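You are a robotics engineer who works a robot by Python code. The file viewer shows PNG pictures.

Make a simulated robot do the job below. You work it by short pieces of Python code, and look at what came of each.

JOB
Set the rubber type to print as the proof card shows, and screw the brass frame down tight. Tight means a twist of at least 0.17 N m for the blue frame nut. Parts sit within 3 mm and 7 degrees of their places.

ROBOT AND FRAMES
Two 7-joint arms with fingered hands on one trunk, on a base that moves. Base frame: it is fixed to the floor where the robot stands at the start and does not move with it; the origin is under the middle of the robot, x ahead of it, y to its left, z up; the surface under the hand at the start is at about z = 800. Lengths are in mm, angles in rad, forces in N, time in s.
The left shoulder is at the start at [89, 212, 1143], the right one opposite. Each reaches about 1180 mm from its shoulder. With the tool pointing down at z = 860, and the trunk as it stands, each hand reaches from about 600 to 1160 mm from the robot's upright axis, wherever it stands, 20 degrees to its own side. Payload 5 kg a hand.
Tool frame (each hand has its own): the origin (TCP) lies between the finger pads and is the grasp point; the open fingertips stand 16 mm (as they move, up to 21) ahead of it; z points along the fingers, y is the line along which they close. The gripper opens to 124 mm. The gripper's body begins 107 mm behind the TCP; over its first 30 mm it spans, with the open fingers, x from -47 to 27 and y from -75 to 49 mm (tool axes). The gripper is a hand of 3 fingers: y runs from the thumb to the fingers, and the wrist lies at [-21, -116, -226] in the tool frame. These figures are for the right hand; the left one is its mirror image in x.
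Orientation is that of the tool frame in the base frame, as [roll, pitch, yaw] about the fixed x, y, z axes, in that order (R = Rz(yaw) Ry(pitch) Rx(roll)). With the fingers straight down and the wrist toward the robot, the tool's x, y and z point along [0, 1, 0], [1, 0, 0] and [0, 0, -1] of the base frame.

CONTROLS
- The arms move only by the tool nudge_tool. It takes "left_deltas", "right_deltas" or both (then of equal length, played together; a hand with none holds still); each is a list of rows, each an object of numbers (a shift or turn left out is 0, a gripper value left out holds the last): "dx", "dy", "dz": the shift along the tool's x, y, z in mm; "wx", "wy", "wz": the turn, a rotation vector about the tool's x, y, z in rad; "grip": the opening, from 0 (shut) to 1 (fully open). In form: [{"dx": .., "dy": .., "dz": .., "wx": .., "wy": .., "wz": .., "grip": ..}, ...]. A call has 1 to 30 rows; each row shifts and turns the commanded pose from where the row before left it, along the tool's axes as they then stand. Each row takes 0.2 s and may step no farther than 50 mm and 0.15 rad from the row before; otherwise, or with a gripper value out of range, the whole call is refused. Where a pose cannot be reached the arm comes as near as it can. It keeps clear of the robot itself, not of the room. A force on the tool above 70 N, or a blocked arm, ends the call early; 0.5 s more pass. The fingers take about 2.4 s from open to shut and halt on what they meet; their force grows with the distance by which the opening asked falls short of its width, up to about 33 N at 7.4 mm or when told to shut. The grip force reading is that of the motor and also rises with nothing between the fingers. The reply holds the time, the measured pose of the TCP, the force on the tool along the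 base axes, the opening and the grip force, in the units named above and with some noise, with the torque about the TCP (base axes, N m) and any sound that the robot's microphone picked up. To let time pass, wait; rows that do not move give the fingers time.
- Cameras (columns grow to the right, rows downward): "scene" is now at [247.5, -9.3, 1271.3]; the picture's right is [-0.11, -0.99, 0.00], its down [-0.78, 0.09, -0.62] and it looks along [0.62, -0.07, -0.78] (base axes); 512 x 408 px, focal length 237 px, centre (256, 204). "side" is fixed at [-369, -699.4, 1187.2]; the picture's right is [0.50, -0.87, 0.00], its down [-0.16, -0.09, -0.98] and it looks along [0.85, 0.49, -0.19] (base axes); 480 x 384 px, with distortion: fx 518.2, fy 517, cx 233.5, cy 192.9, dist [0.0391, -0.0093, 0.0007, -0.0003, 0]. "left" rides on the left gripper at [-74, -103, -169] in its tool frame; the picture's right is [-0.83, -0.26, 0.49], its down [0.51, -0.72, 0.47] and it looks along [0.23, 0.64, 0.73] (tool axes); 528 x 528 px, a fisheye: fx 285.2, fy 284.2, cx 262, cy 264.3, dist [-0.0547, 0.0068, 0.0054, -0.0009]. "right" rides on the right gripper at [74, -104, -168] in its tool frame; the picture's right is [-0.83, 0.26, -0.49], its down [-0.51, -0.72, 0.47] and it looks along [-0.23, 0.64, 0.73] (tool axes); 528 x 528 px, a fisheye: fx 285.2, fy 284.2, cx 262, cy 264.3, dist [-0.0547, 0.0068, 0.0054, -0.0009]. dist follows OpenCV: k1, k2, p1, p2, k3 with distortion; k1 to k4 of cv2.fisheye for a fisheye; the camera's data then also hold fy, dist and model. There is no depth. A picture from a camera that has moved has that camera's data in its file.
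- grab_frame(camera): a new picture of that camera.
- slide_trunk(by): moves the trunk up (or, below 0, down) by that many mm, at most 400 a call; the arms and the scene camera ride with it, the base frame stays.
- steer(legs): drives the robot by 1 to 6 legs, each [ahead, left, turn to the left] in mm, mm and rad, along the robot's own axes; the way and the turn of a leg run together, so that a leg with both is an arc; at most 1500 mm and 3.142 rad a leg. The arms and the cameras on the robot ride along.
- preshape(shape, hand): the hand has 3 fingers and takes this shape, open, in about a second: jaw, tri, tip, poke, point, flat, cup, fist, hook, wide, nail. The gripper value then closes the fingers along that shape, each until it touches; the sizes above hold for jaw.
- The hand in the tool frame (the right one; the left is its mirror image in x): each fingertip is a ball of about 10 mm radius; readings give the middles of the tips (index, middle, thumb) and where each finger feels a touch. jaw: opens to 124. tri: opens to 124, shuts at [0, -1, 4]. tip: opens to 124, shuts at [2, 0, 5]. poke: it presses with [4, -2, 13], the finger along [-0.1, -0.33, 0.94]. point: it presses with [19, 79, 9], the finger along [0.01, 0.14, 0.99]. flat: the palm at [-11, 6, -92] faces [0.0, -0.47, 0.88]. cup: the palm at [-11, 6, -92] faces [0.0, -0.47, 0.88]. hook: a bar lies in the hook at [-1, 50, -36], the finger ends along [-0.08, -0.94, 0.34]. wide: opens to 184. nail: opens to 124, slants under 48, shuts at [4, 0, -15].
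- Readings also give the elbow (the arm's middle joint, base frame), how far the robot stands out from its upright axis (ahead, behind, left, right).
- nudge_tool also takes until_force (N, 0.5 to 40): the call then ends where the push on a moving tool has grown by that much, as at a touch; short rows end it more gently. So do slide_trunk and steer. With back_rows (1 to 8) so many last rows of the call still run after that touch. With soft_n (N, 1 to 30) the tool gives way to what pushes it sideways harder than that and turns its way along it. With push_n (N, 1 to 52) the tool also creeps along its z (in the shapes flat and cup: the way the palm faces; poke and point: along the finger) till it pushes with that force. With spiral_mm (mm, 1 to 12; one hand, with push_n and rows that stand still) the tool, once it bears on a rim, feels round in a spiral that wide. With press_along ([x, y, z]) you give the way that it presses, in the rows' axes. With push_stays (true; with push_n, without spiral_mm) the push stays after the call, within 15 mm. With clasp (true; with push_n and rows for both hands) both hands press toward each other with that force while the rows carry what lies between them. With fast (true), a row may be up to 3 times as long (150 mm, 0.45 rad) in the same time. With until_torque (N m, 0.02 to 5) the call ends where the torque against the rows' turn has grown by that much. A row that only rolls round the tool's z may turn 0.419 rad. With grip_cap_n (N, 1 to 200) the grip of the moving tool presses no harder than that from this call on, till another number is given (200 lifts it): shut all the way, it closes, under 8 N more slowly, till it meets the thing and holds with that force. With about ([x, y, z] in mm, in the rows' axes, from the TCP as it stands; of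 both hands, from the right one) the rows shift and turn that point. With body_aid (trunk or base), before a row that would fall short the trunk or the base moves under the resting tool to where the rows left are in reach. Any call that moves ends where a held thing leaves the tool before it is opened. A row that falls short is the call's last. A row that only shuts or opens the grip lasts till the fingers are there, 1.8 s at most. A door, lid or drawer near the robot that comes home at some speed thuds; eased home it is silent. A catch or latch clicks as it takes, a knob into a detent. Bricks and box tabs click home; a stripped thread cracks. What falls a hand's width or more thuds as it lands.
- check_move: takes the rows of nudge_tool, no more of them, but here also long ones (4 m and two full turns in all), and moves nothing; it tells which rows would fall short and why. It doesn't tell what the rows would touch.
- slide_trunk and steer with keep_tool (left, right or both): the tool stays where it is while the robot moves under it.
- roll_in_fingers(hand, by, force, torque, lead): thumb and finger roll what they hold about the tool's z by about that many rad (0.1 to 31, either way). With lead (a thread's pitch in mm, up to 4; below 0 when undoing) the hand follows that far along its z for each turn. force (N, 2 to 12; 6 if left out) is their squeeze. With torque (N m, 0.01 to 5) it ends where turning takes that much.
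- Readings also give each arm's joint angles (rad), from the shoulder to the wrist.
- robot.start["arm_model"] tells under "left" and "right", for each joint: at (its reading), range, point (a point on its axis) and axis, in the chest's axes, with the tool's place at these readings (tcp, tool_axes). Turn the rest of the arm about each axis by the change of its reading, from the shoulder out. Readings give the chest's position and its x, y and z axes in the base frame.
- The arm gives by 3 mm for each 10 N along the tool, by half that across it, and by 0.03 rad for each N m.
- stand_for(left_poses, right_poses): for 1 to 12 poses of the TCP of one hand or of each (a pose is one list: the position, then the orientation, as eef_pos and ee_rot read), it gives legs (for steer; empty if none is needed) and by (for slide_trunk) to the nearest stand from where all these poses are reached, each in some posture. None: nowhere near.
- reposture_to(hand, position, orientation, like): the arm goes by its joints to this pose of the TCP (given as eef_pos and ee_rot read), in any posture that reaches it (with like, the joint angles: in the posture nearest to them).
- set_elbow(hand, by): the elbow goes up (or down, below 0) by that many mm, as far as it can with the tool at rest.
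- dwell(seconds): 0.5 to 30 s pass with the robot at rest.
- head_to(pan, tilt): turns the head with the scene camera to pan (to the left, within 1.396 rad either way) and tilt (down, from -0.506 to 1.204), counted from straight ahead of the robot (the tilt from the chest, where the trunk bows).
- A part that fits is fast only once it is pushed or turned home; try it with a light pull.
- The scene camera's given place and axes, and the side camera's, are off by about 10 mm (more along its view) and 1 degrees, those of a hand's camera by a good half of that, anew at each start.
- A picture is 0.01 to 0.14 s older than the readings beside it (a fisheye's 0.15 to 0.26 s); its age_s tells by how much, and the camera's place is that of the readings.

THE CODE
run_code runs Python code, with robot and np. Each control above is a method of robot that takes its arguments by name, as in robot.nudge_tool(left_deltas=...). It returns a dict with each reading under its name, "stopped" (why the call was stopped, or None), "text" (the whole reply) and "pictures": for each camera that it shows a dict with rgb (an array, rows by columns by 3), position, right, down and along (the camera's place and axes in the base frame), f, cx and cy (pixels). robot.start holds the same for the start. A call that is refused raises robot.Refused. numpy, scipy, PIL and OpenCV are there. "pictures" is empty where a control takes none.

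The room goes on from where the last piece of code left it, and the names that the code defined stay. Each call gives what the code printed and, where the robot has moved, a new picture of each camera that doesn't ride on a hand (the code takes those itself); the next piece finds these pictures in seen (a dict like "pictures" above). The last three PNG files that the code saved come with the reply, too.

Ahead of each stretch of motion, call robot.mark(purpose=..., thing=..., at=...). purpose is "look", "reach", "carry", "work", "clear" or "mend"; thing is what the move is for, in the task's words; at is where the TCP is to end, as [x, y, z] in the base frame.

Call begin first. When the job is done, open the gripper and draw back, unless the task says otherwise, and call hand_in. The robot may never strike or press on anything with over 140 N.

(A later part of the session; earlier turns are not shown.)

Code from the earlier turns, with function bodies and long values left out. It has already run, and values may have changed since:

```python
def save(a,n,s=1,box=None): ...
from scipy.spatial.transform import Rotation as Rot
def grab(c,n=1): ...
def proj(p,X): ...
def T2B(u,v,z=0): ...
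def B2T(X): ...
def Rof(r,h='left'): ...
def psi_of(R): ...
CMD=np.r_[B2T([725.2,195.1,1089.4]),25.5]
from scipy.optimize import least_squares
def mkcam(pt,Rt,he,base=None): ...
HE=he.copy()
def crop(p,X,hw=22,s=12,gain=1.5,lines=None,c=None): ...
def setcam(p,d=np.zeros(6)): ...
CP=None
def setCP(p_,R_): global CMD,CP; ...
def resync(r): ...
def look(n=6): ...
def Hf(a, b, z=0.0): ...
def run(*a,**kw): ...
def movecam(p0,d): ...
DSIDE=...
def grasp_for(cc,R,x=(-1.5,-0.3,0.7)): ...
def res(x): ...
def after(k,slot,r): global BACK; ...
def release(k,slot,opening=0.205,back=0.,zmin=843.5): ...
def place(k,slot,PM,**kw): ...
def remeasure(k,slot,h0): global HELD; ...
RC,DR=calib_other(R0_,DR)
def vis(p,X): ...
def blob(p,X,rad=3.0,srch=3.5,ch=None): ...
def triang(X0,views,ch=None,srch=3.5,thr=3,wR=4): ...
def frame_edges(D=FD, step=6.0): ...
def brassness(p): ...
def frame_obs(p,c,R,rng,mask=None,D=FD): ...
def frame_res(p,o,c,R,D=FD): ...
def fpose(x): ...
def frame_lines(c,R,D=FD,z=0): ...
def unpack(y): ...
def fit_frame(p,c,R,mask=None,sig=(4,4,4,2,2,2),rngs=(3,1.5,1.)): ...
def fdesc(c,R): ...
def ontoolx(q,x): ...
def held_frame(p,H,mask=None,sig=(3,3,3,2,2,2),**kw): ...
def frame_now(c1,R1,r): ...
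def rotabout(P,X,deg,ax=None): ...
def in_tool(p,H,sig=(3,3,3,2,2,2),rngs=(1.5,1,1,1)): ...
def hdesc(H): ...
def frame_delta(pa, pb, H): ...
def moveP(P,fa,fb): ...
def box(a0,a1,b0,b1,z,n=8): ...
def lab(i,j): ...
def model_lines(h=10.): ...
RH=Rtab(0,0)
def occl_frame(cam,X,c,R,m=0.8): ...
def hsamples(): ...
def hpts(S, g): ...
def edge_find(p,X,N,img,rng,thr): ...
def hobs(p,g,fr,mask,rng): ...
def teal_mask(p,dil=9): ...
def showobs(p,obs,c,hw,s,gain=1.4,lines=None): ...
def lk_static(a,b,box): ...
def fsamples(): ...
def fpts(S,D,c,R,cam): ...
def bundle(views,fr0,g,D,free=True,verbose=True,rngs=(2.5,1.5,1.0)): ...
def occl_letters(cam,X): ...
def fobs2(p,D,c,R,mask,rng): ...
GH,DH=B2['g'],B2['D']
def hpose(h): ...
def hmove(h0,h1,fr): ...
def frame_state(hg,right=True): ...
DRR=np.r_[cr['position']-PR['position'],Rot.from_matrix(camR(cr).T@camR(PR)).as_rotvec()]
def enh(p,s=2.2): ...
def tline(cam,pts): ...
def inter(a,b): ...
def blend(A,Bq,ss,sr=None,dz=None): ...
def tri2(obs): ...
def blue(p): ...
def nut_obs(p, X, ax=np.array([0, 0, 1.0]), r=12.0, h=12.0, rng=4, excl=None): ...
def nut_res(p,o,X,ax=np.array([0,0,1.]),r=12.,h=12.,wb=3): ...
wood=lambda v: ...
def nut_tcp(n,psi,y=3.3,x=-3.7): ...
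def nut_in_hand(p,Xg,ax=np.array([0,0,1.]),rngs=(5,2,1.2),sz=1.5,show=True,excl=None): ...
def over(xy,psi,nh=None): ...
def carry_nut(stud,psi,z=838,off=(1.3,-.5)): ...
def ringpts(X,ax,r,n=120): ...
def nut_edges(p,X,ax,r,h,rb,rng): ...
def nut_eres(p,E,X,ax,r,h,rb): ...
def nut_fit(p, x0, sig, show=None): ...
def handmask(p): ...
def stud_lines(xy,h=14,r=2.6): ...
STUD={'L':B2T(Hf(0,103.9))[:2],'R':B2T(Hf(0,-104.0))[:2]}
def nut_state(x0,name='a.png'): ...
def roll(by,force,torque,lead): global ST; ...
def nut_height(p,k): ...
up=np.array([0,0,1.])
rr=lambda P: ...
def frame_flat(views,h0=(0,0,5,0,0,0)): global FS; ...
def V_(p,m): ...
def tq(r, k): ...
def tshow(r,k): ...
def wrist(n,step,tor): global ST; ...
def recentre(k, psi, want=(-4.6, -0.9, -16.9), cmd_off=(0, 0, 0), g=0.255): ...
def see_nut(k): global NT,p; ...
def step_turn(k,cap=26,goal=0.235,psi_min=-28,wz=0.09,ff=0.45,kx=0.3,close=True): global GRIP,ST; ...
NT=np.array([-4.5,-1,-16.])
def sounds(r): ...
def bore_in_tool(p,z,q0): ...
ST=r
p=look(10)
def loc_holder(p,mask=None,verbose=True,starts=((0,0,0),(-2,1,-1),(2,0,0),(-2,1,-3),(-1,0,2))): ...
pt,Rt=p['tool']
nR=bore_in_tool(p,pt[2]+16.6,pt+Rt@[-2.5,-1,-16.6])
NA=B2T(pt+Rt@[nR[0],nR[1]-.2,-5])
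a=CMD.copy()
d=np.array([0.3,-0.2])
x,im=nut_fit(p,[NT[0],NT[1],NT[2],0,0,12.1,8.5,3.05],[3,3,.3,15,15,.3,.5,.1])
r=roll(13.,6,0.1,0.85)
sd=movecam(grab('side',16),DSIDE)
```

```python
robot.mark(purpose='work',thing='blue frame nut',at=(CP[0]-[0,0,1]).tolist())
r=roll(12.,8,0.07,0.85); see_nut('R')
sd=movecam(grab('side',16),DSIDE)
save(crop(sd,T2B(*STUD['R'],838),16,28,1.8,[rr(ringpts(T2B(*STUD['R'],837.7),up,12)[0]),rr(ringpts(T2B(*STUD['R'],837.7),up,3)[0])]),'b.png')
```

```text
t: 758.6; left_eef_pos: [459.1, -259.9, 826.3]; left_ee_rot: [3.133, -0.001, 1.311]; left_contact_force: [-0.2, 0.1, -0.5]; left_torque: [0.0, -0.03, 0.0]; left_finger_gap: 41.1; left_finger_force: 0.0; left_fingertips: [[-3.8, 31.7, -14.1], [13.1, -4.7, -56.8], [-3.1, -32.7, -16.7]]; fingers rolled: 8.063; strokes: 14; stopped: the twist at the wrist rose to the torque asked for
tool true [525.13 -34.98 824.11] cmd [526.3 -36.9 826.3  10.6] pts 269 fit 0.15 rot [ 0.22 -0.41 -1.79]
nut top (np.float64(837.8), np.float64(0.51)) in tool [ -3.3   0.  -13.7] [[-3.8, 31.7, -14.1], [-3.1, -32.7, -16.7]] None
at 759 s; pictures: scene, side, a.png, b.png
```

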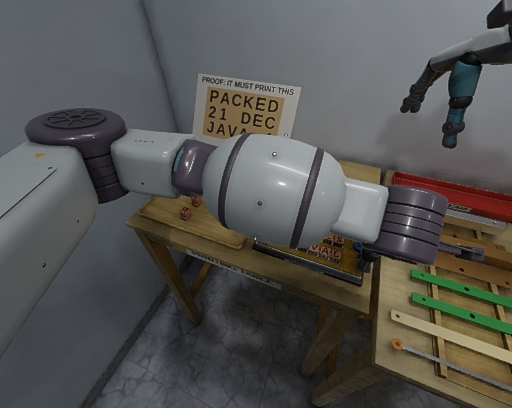

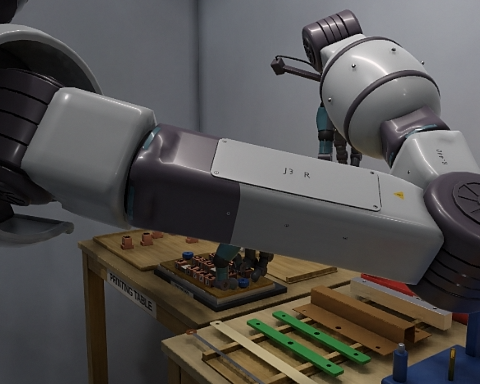

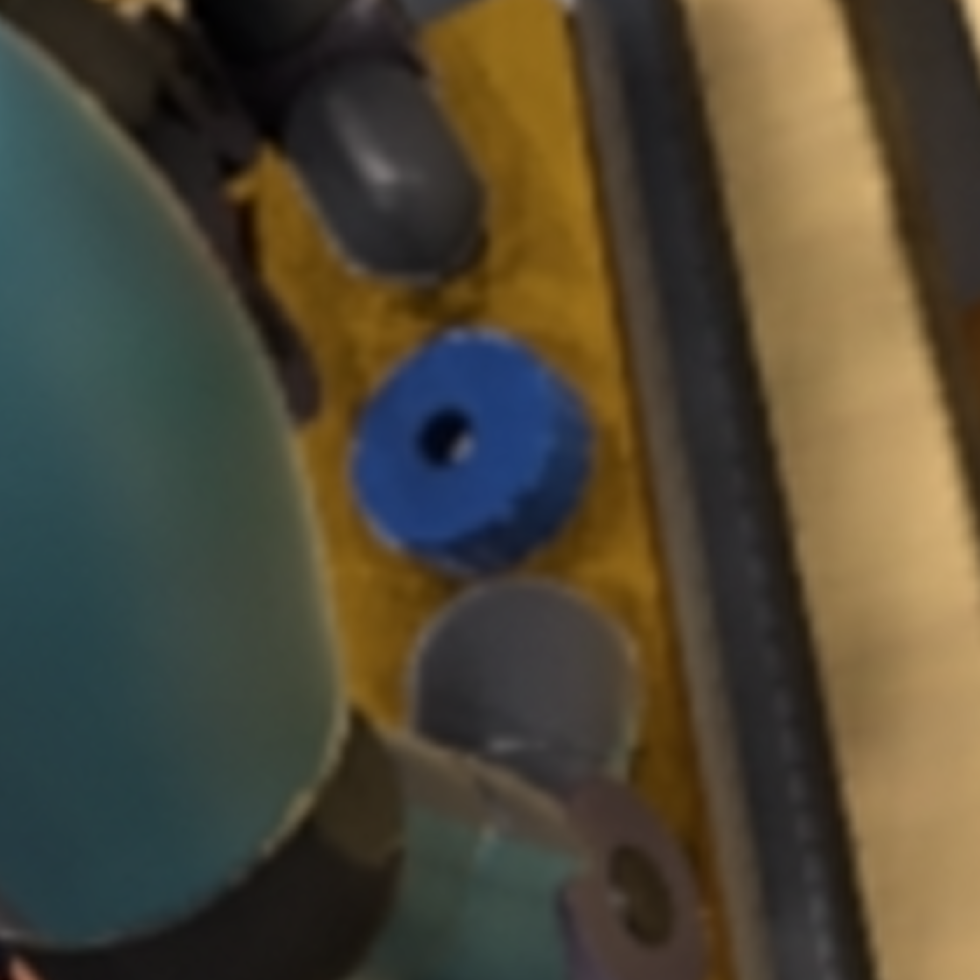

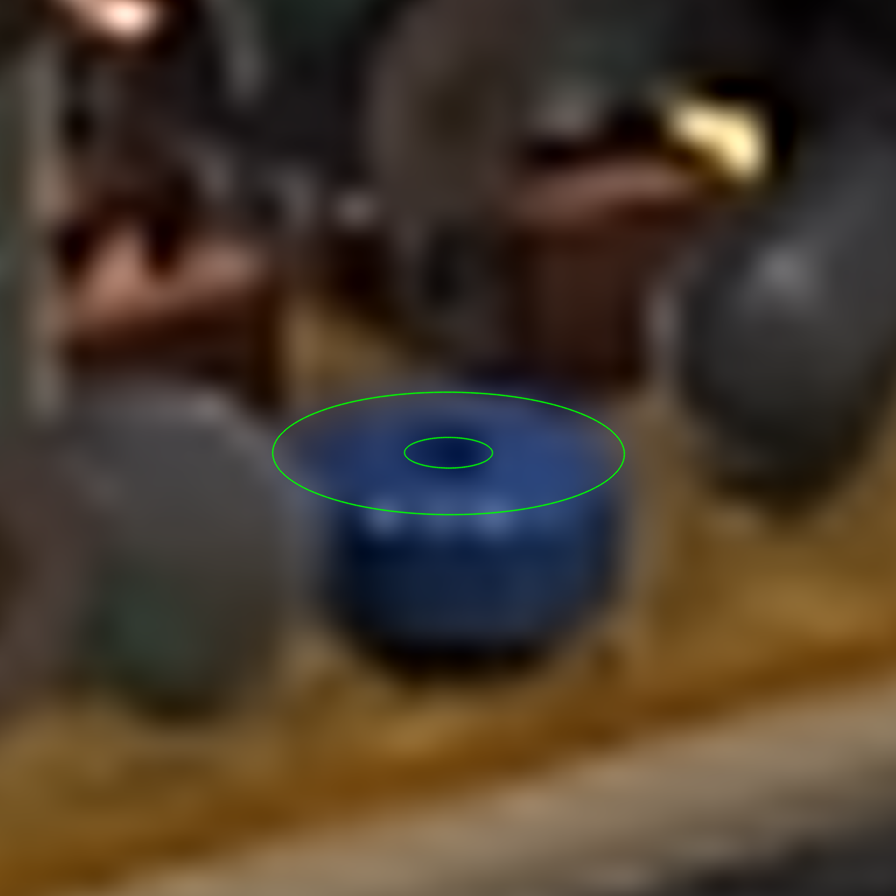

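```python
pt,Rt=p['tool']; setCP(pt,Rt); a=CMD.copy(); print(a)
want=(-5.2,-0.9); zg=837.8-16.2
path=[CP]+[np.r_[over(STUD['R'],ps,np.array(NT[:2])+(np.array(want)-NT[:2])*s),a[2]+(zg-a[2])*s,ps] for ps,s in((a[3]+3,.3),(a[3]+9,.65),(23.,.9),(23.,1),(20.5,1))]
robot.mark(purpose='work',thing='blue frame nut',at=T2B(*path[-1][:3]).tolist())
r=run(path,{0:0.255}); see_nut('R')
```

```text
[525.12874331 -34.97925882 824.10580288   8.81771058]
t 760.0 meas [526.4 -34.9 824. ] psi 22.5 tilt [-0.4 -0.1] | cmd [524.5 -33.2 821.6  20.5] | F [0.4 0.5 0.3] gap 31.4 gf 0.0 elbow [ 354.  379. 1076.] stop  {}
tool true [524.87 -30.84 820.8 ] cmd [524.5 -33.2 821.6  22.3] pts 146 fit 0.12 rot [-0.28 -0.25  0.77]
nut top (np.float64(838.75), np.float64(2.2)) in tool [ -7.2  -2.5 -17.9] [[-4.4, 25.0, -15.3], [-2.6, -26.7, -15.0]] None
at 760 s; pictures: scene, side, a.png
```

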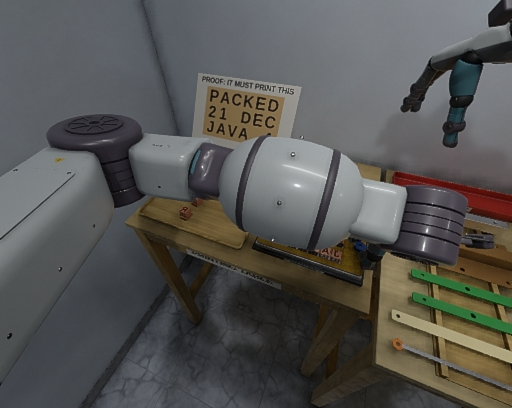

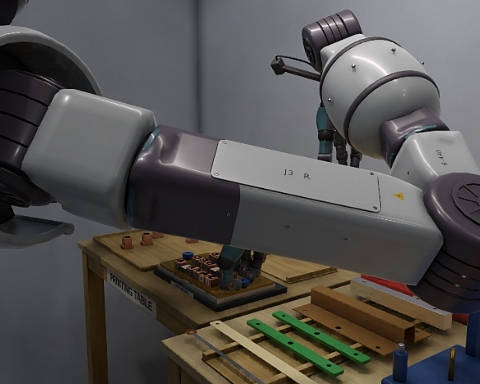

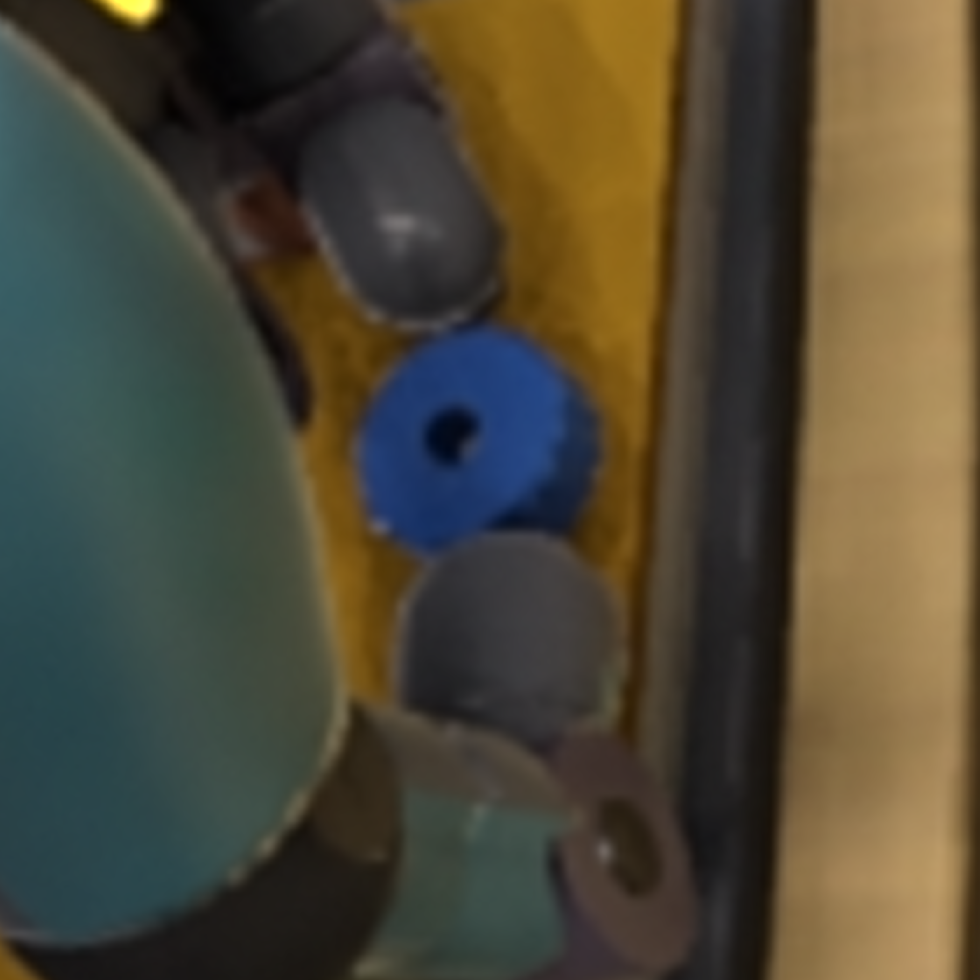

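```python
pt,Rt=p['tool']; print(bore_in_tool(p,pt[2]+16.2,pt+Rt@[-5,-1.5,-16.]).round(1))
NT=np.array([-4.5,-1,-16.])
r=step_turn('R',psi_min=-17); print(sounds(r)); see_nut('R')
```

```text
[ -5.2  -2.1 -16.2]
t 761.8 psi 22.3 twist 0.105 F tool [-0.2 -1.1  0.3] gf 26.3 gap 17.0 tips x [-7.0, -3.0] touch [[-6.5, 10.8, -15.3], [-2.6, -14.1, -16.2]]
t 762.5 psi 17.6 twist 0.068 F tool [-0.4  0.3 -0.8] gf 26.4 gap 17.0 tips x [-7.0, -4.1] touch [[-5.1, 10.9, -15.0], [-3.1, -14.2, -15.6]]
t 763.2 psi 12.2 twist 0.098 F tool [-2.8 -0.2  0. ] gf 25.8 gap 16.7 tips x [-6.9, -5.9] touch [[-4.4, 9.9, -14.4], [-3.3, -14.5, -16.0]]
t 763.8 psi 7.1 twist 0.149 F tool [-5.9  1.1  0.5] gf 25.9 gap 16.4 tips x [-6.9, -6.8] touch [[-5.3, 10.3, -14.4], [-4.0, -14.3, -15.2]]
t 764.4 psi 5.2 twist 0.104 F tool [-8.3  1.7  0.6] gf 26.6 gap 16.9 tips x [-6.9, -6.8] touch [[-5.2, 9.6, -14.1], [-3.7, -14.3, -15.4]]
t 764.8 psi 3.9 twist 0.116 F tool [-11.    0.6  -1. ] gf 26.1 gap 16.9 tips x [-7.0, -7.1] touch [[-5.5, 9.8, -13.9], [-5.1, -13.9, -15.2]]
t 765.4 psi 1.8 twist 0.125 F tool [-13.9   2.5  -1.4] gf 26.3 gap 16.4 tips x [-7.4, -7.1] touch [[-6.9, 10.4, -14.0], [-7.1, -13.8, -14.8]]
[]
tool true [525.87 -31.09 822.64] cmd [527.  -31.7 824.2   1.8] pts 299 fit 0.15 rot [ 0.1  -0.43  0.12]
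nut top (np.float64(837.5), np.float64(0.02)) in tool [ -7.2  -0.7 -14.9] [[-7.4, 17.0, -14.4], [-7.1, -21.1, -17.0]] [[-6.9, 10.4, -14.0], None, [-7.1, -13.8, -14.8]]
at 765 s; pictures: scene, side, a.png
```

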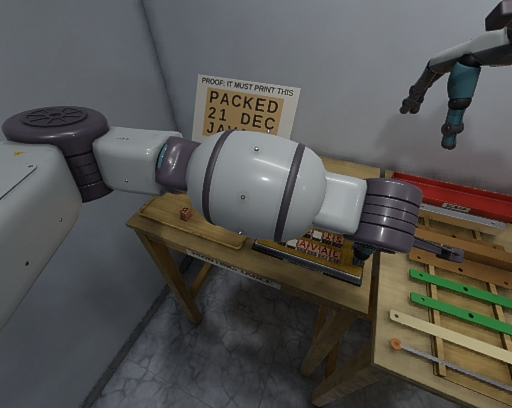

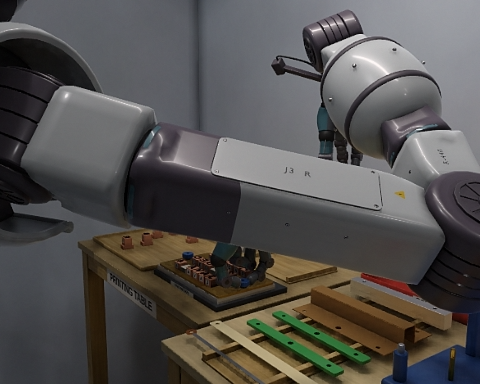

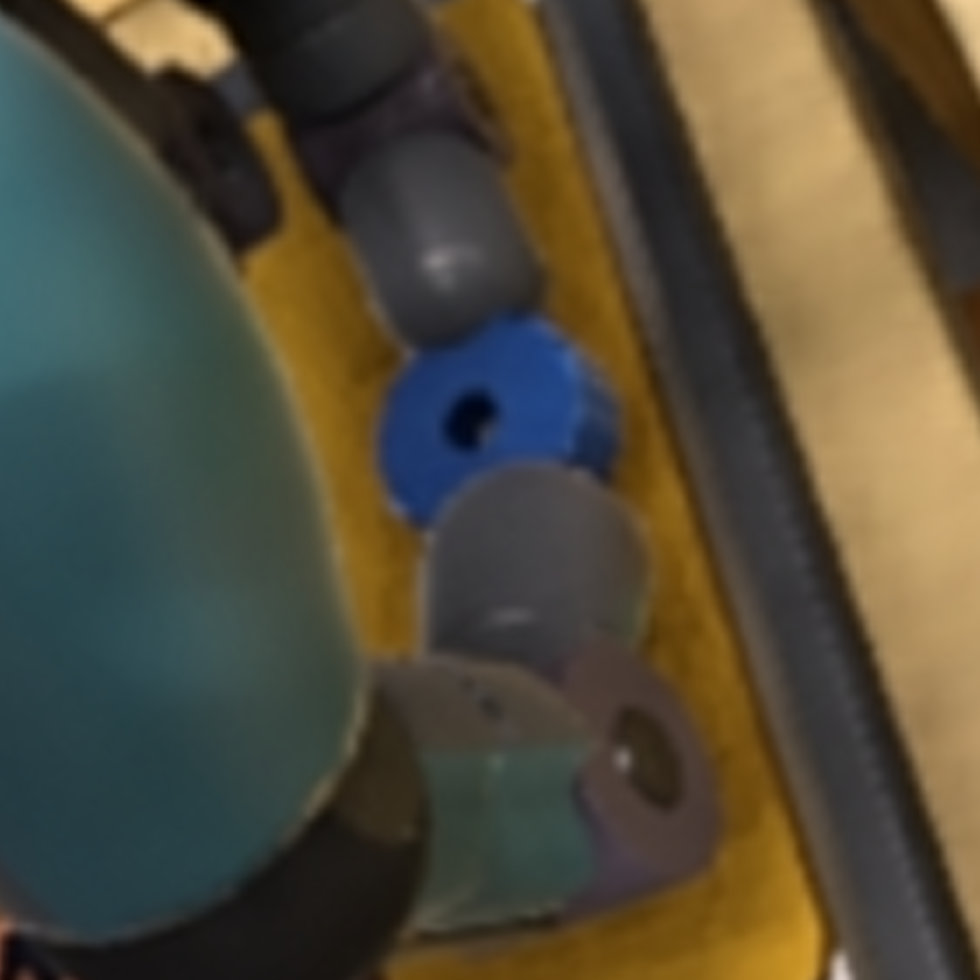

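```python
def step_turn2(k,goal=0.235,psi_min=-17,wz=0.07,nmax=8):
    global ST,NT
    robot.mark(purpose='work',thing='blue frame nut',at=CP[0].tolist()); r=ST; hist=[]
    for it in range(nmax+1):
        R=Rof(r); F=R.T@np.array(r['left_contact_force']); ps=(psi_of(R)+180)%360-180
        q=look(4); setcam(q); pt,Rt=q['tool']; zc=(r['left_touch'][2][2] if r.get('left_touch') and r['left_touch'][2] else -15.5)
        NT=bore_in_tool(q,pt[2]+15.3,pt+Rt@[-6,-1,-15.3]); T=tq(r,k); hist.append(T); e=NT[0]-np.mean([t_[0] for t_ in r['left_fingertips'][::2]])
        print('t %.1f psi %.1f twist %.3f F tool %s gf %.1f gap %.1f nut x %.1f off %.1f tips x %s'%(r['t'],ps,T,F.round(1),r['left_finger_force'],r['left_finger_gap'],NT[0],e,[t_[0] for t_ in r['left_fingertips'][::2]]),sounds(r))
        if (len(hist)>2 and np.mean(hist[-2:])>=goal) or ps<psi_min or r['stopped'] or abs(e)>3.5 or it==nmax: break
        dx=float(np.clip(0.15*F[0],-2.1,2.1)+np.clip(0.5*(NT[0]+5.5),0,1.5)); w=wz if abs(F[0])<6 else wz/2
        r=robot.nudge_tool(left_deltas=[dict(wz=w,dx=dx,dy=float(np.clip(0.1*F[1],-.5,.5)))],about=[float(NT[0]),-1.,-15.]); ST=r
    resync(r); return r
r=step_turn2('R'); see_nut('R')
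```

```text
t 765.4 psi 1.8 twist 0.118 F tool [-13.9   2.5  -1.4] gf 26.3 gap 16.4 nut x -7.4 off -0.1 tips x [-7.4, -7.1] []
t 766.1 psi -0.3 twist 0.071 F tool [-9.5  1.7 -0.1] gf 26.2 gap 16.0 nut x -6.7 off -0.8 tips x [-4.7, -7.1] []
t 766.6 psi -2.3 twist 0.114 F tool [-10.1   0.8  -1.4] gf 25.9 gap 16.0 nut x -5.9 off 0.0 tips x [-4.7, -7.1] []
t 767.3 psi -4.2 twist 0.120 F tool [-6.9  0.4 -0.1] gf 26.2 gap 15.9 nut x -6.1 off -0.4 tips x [-4.7, -6.7] []
t 767.8 psi -6.1 twist 0.164 F tool [-4.3 -1.3 -1.4] gf 26.3 gap 15.7 nut x -6.5 off -2.2 tips x [-4.7, -4.0] []
t 768.5 psi -9.8 twist 0.202 F tool [-1.6 -0.6 -1.8] gf 25.7 gap 15.7 nut x -6.1 off -1.8 tips x [-4.7, -4.0] []
t 769.1 psi -13.9 twist 0.237 F tool [-3.6  1.3 -2.1] gf 25.9 gap 15.7 nut x -6.2 off -1.2 tips x [-7.6, -2.4] []
t 769.5 psi -17.6 twist 0.266 F tool [-2.8  0.  -3. ] gf 26.0 gap 15.7 nut x -5.4 off -0.4 tips x [-7.6, -2.4] []
tool true [526.84 -35.97 825.25] cmd [529.1 -34.8 823.5 -17.6] pts 272 fit 0.18 rot [-0.68 -1.    1.3 ]
nut top (np.float64(837.75), np.float64(2.35)) in tool [ -2.7  -0.5 -12.5] [[-7.6, 16.6, -13.9], [-2.4, -20.6, -17.9]] [[-5.8, 10.2, -12.6], None, [-2.0, -12.9, -13.0]]
at 770 s; pictures: scene, side, a.png
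```

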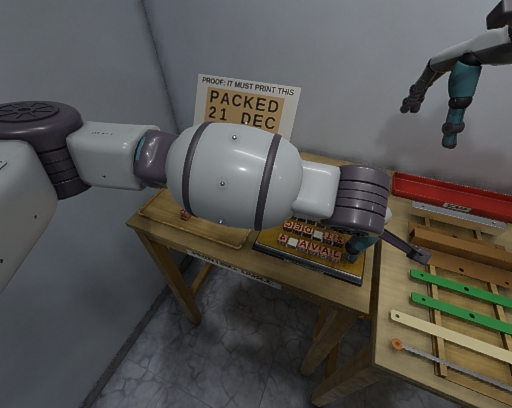

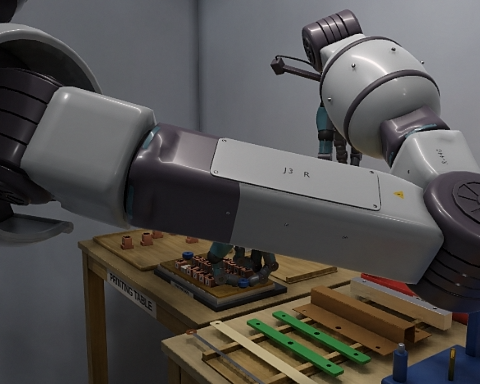

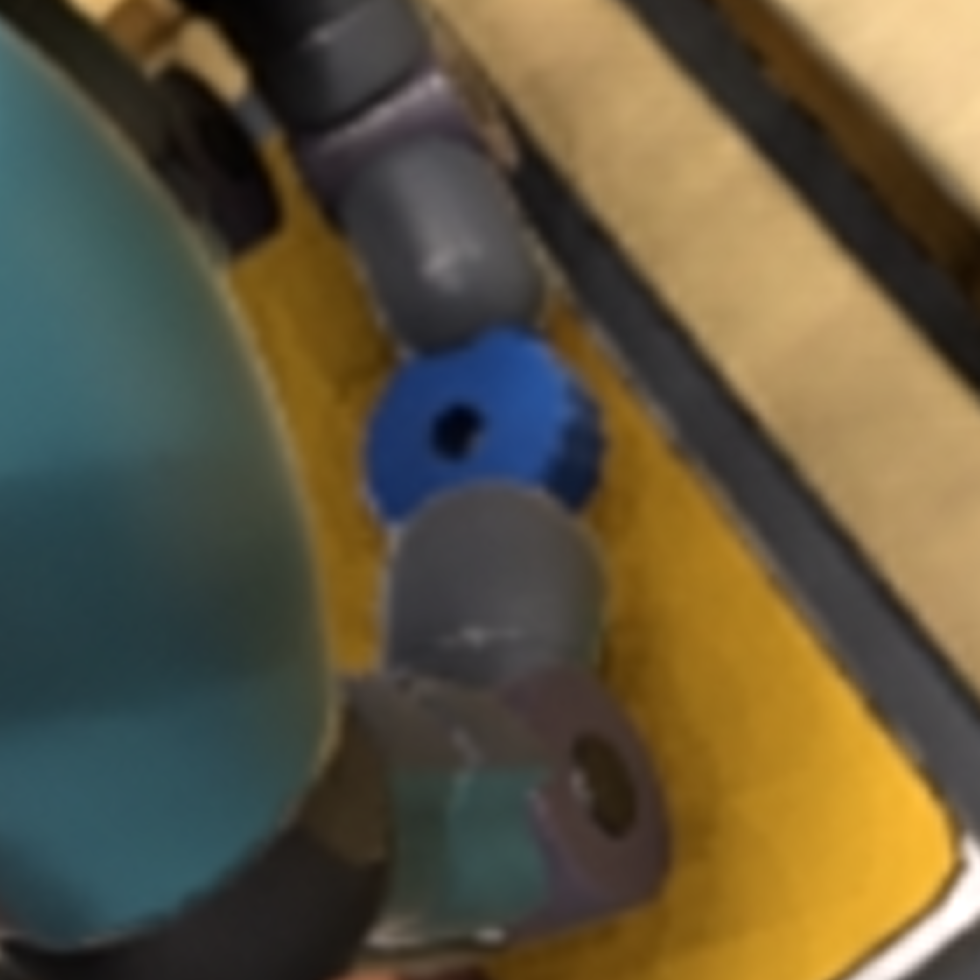

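```python
save(np.hstack([crop(p,None,60,7,1.9,model_lines(18.2 and 10),c=(262,385)),crop(p,None,60,7,1.9,None,c=(262,385))]),'a.png')
sd=movecam(grab('side',16),DSIDE); save(crop(sd,T2B(500,-30,838),30,16,1.9),'b.png')
prn=movecam(movecam(grab('right',12),DR),DRR); save(crop(prn,None,60,8,1.4,None,c=(62,410)),'c.png')
print(ST['text'])
pt,Rt=p['tool']; print('J corners in tool',[(Rt.T@(Hf(-42+a,-69.9,18.2)-pt)).round(1) for a in(-10,10)])
```

```text
t: 769.5
left_eef_pos: [462.6, -259.2, 823.5]
left_ee_rot: [-3.131, 0.006, 0.819]
left_contact_force: [-1.9, -2.1, 3.0]
left_torque: [0.07, 0.07, 0.27]
left_finger_gap: 15.7
left_finger_force: 26.0
left_shape: nail
left_fingertips: [[-7.6, 16.6, -13.9], [12.3, -3.2, -71.0], [-2.4, -20.6, -17.9]]
left_touch: [[-5.8, 10.2, -12.6], -, [-2.0, -12.9, -13.0]]
left_joint angles: [2.068, 0.229, -1.707, 2.065, 0.831, -1.211, 1.237]
left_elbow: [481.9, 266.0, 1097.1]
right_eef_pos: [606.5, -388.7, 1050.6]
right_ee_rot: [-3.139, -0.002, 1.571]
right_contact_force: [-0.7, -0.2, -0.2]
right_torque: [-0.03, 0.01, 0.0]
right_finger_gap: 123.7
right_finger_force: 0.3
right_shape: jaw
right_fingertips: [[9.5, 71.7, 4.3], [-16.6, 72.2, 5.7], [0.5, -71.8, 2.1]]
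right_joint angles: [1.524, 1.122, -0.48, 2.075, -2.016, 1.653, -2.482]
right_elbow: [208.7, -655.7, 1037.5]
left joints allow a turn about the tool's z of: [2.793, -1.92]
trunk travel left (down, up): [-334.0, 230.0]
robot x, y, heading: [-76.7, -19.0, 0.003]
stands out: [780.0, 288.0, 363.0, 731.0]
chest position: [-7.2, -19.6, 1153.7]
chest axes: [[0.8358, 0.0001, -0.5491], [-0.0002, 1.0, -0.0001], [0.5491, 0.0002, 0.8358]]
head pan, tilt: [-0.049, 0.799]
J corners in tool [array([ 15.7, -59.9, -13.6]), array([ 21.2, -40.7, -13.4])]
at 770 s; pictures: a.png, b.png, c.png
```

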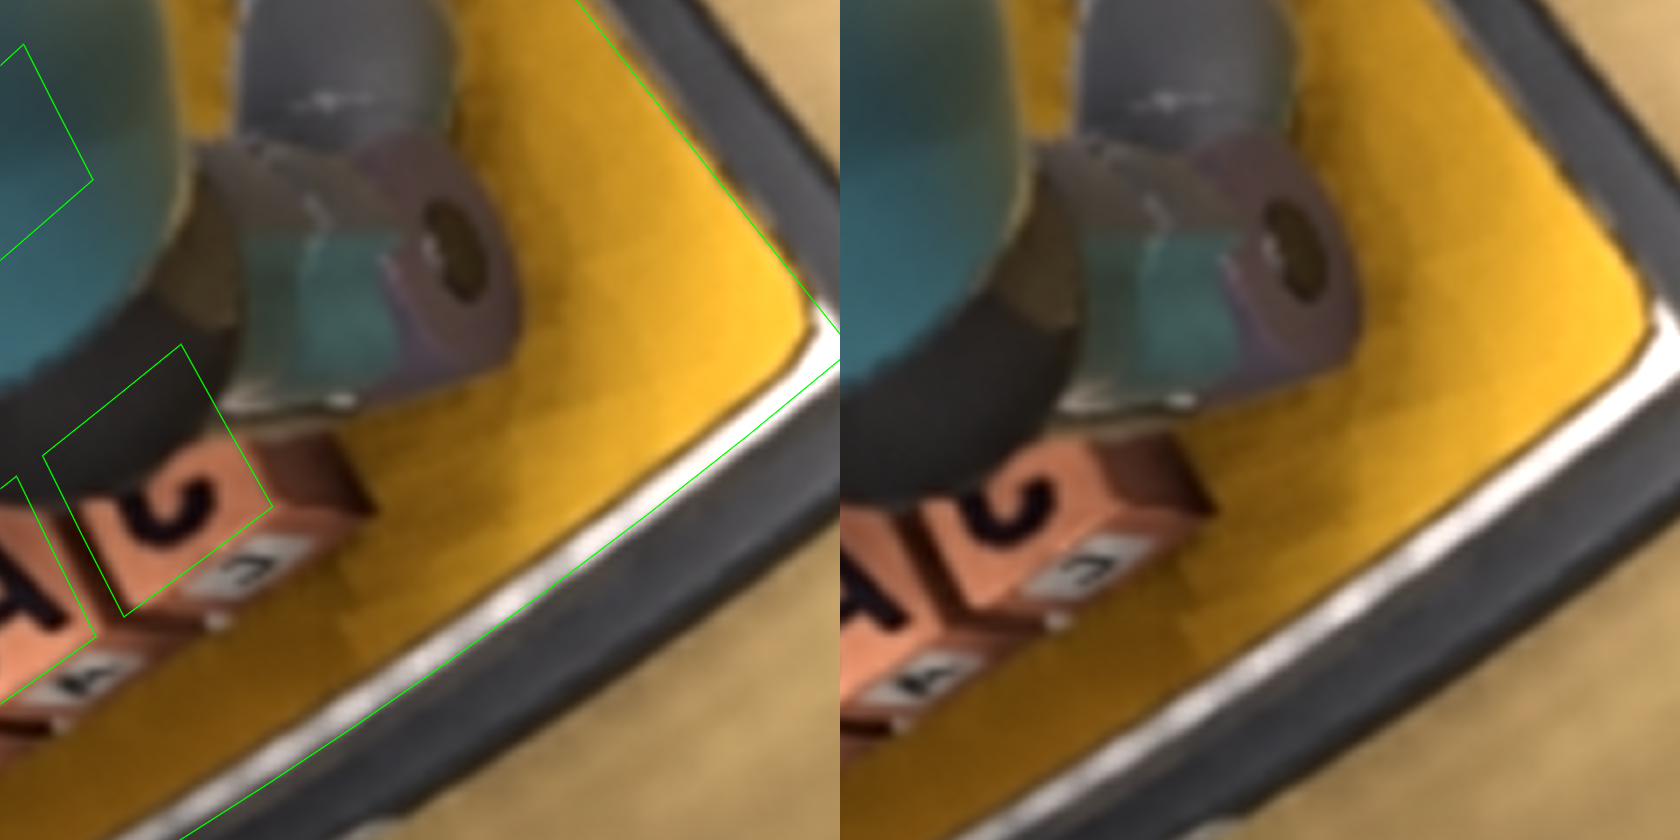

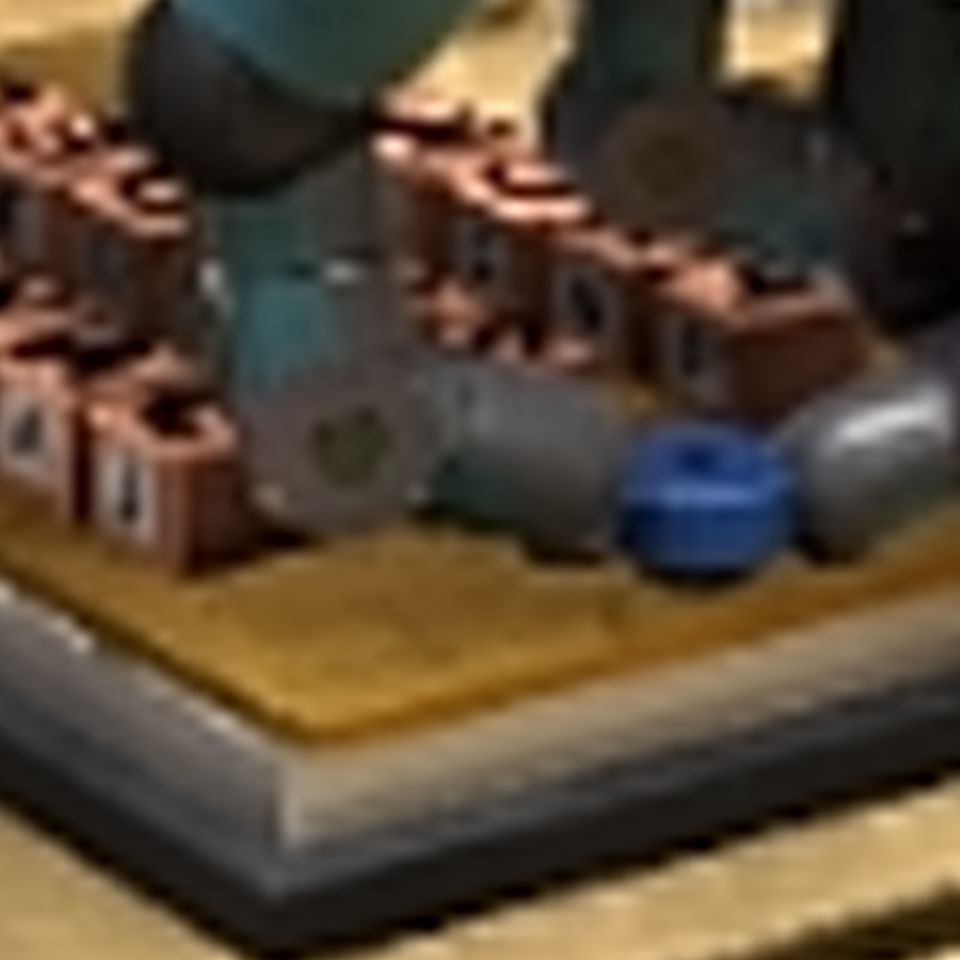

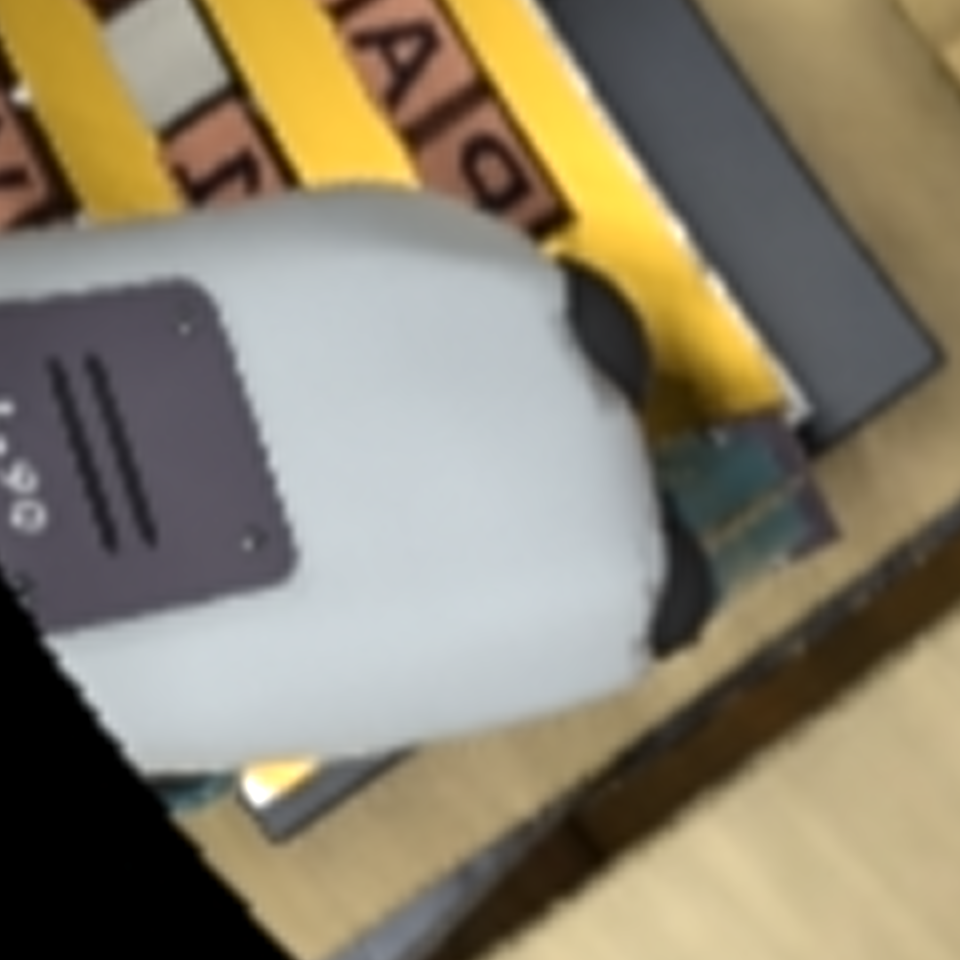

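```python
pt,Rt=p['tool']; n0=bore_in_tool(p,pt[2]+13.,pt+Rt@[-4,0,-13.]); print(n0.round(1))
p['tool']=(T2B(*STUD['R'],837.5)-Rt@n0,Rt)
r=recentre('R',25,want=(-4.2,-0.9,-16.4),cmd_off=(0,0,-1.2))
r=robot.nudge_tool(left_deltas=[dict(wz=.035),dict(wz=.03)],about=[-4.5,-1.,-15.]); ST=r; tshow(r,'R')
see_nut('R'); pt,Rt=p['tool']; print([bore_in_tool(p,pt[2]-z,pt+Rt@[-5,-1.5,-16.]).round(1) for z in(-15,-16.5)])
sd=movecam(grab('side',16),DSIDE); save(crop(sd,T2B(515,-38,838),24,18,1.9),'b.png')
```

```text
[ -4.4   0.1 -13. ]
t 771.5 meas [527.4 -33.4 822.1] psi 22.9 tilt [-1.   0.2] | cmd [524.5 -34.2 821.1  25. ] | F [ 0.3 -0.4  1.5] gap 32.6 gf 0.0 elbow [ 357.  379. 1073.] stop  {'left_touch': [[-9.0, 21.1, -4.5], None, None]}
t 772.2 meas [527.3 -33.8 822.5] psi 19.3 tilt [-0.8  0.4] | cmd [524.5 -34.2 821.1  23.1] | F [-1.   1.1  2. ] gap 32.6 gf 0.1 elbow [ 352.  385. 1077.] stop  | torque [-0.03, -0.07, 0.0] on nut 0.002 {}
    [[-4.4, 26.2, -15.2], [-3.3, -26.5, -15.9]] [[-9.1, 20.4, -5.5], None, None]
tool true [525.09 -31.25 819.73] cmd [524.5 -34.2 821.1  23.1] pts 167 fit 0.15 rot [-0.11 -0.43 -0.75]
nut top (np.float64(838.6), np.float64(1.18)) in tool [ -6.7  -2.2 -18.9] [[-4.4, 26.2, -15.2], [-3.3, -26.5, -15.9]] [[-9.1, 20.4, -5.5], None, None]
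[array([ -4.1,   0. , -15. ]), array([ -4.8,  -1. , -16.5])]
at 772 s; pictures: scene, side, a.png, b.png
```

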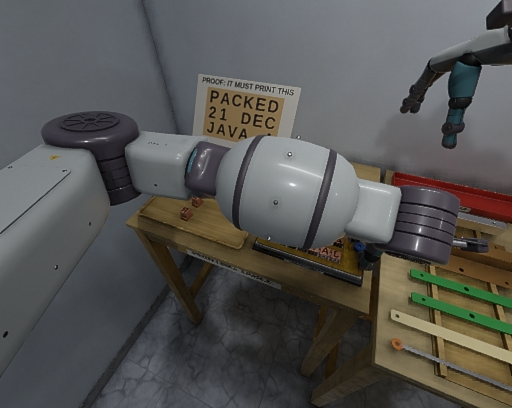

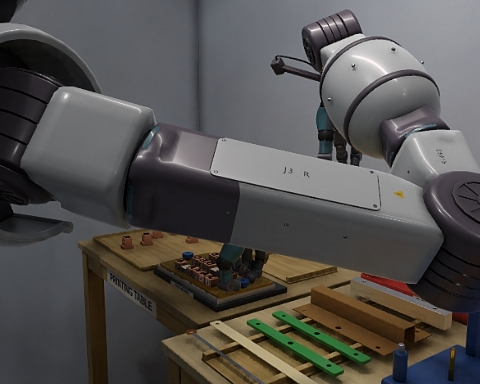

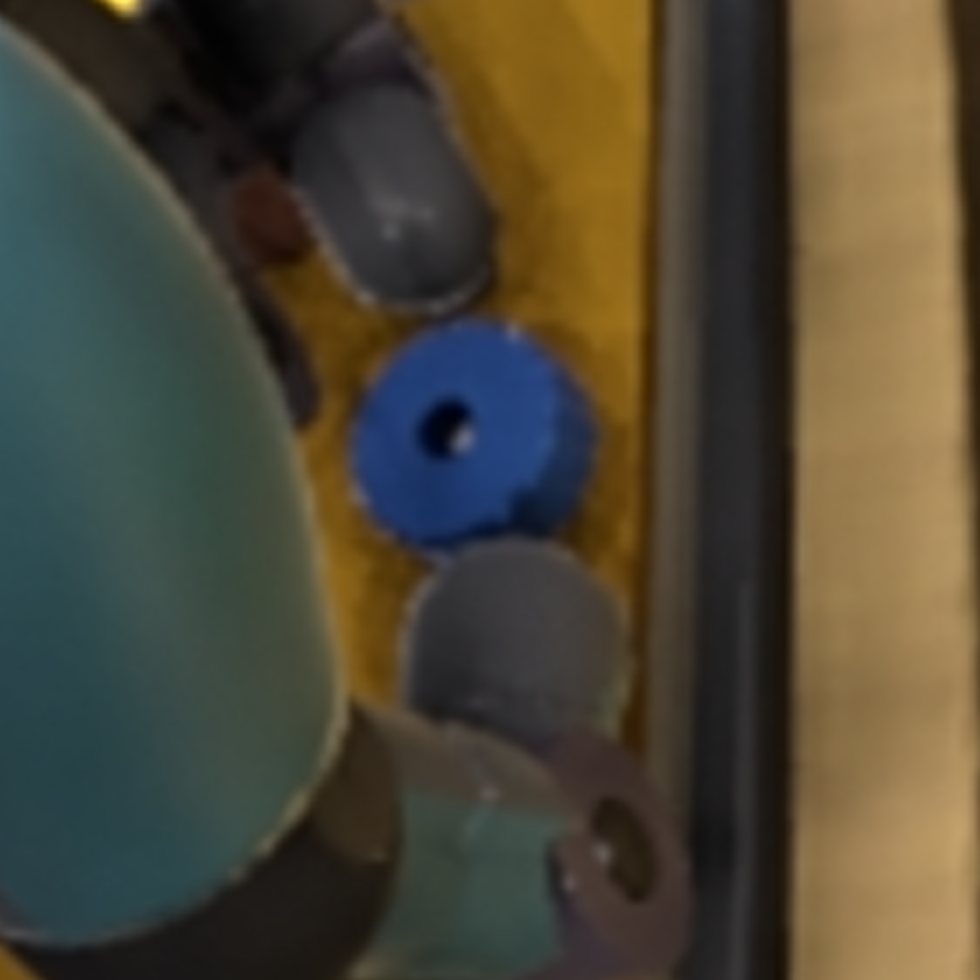

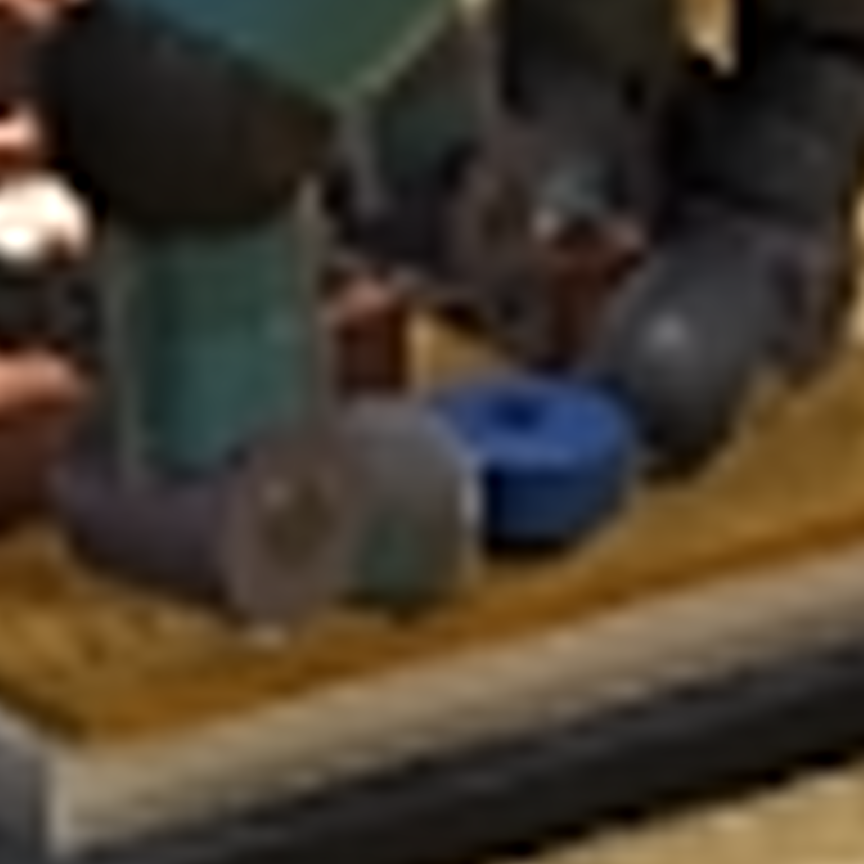

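```python
def step_turn3(k,goal=0.24,psi_min=0,wz=0.08,nmax=6):
    global ST,NT
    robot.mark(purpose='work',thing='blue frame nut',at=CP[0].tolist()); r=ST; hist=[]
    for it in range(nmax+1):
        R=Rof(r); F=R.T@np.array(r['left_contact_force']); ps=(psi_of(R)+180)%360-180
        q=look(4); setcam(q); pt,Rt=q['tool']; tc=r.get('left_touch') or [None]*3; zc=float(np.clip(tc[2][2],-16.7,-12)) if tc[2] else -16.
        NT=bore_in_tool(q,pt[2]-zc,pt+Rt@[-5,-1,zc]); T=tq(r,k); hist.append(T); e=NT[0]-np.mean([t_[0] for t_ in r['left_fingertips'][::2]])
        print('t %.1f psi %.1f twist %.3f F tool %s gf %.1f gap %.1f nut x %.1f off %.1f tips x %s'%(r['t'],ps,T,F.round(1),r['left_finger_force'],r['left_finger_gap'],NT[0],e,[t_[0] for t_ in r['left_fingertips'][::2]]),tc[::2],sounds(r))
        if (len(hist)>2 and np.mean(hist[-2:])>=goal) or ps<psi_min or r['stopped'] or abs(e)>3.5 or it==nmax: break
        dx=float(np.clip(0.15*F[0],-1.5,1.5)*(e<1.2)+np.clip(0.5*(NT[0]+5.),0,1.2)); w=wz if abs(F[0])<6 else wz/2
        r=robot.nudge_tool(left_deltas=[dict(wz=w,dx=dx,dy=float(np.clip(0.1*F[1],-.5,.5)))],about=[float(NT[0]),-1.,-15.]); ST=r
    resync(r); return r
robot.mark(purpose='work',thing='blue frame nut',at=CP[0].tolist())
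r=robot.nudge_tool(left_deltas=[dict(grip=0.,dz=-.5),{},{}],grip_cap_n=26); ST=r; GRIP=0.
r=step_turn3('R',psi_min=1.5); see_nut('R')
sd=movecam(grab('side',16),DSIDE); save(crop(sd,T2B(505,-34,838),28,16,1.9),'b.png')
```

```text
t 774.1 psi 19.3 twist -0.001 F tool [ 1.1  0.6 -0.2] gf 25.8 gap 15.8 nut x -5.2 off -1.1 tips x [-4.4, -3.8] [[-5.0, 10.0, -14.3], [-3.7, -14.3, -17.2]] []
t 774.8 psi 14.9 twist 0.137 F tool [ 0.8 -2.6 -0.7] gf 25.5 gap 15.5 nut x -5.7 off -1.3 tips x [-4.4, -4.3] [[-5.0, 9.3, -13.6], [-3.8, -15.1, -16.9]] []
t 775.5 psi 10.3 twist 0.220 F tool [ 4.1 -2.   0.2] gf 25.9 gap 15.4 nut x -5.5 off -0.9 tips x [-4.9, -4.3] [[-5.3, 9.4, -13.8], [-3.9, -15.7, -16.6]] []
t 776.1 psi 5.7 twist 0.269 F tool [ 2.5 -0.6  0.1] gf 25.6 gap 15.4 nut x -5.6 off 0.2 tips x [-5.6, -5.9] [[-5.5, 8.4, -14.4], [-4.9, -15.3, -16.8]] []
tool true [526.09 -35.18 822.06] cmd [528.7 -34.1 822.1   5.7] pts 98 fit 0.22 rot [-0.11 -0.55  0.58]
nut top (np.float64(835.85), np.float64(1.99)) in tool [ -3.1  -1.  -13.8] [[-5.6, 16.8, -14.4], [-5.9, -21.1, -16.7]] [[-5.5, 8.4, -14.4], None, [-4.9, -15.3, -16.8]]
at 776 s; pictures: scene, side, a.png, b.png
```

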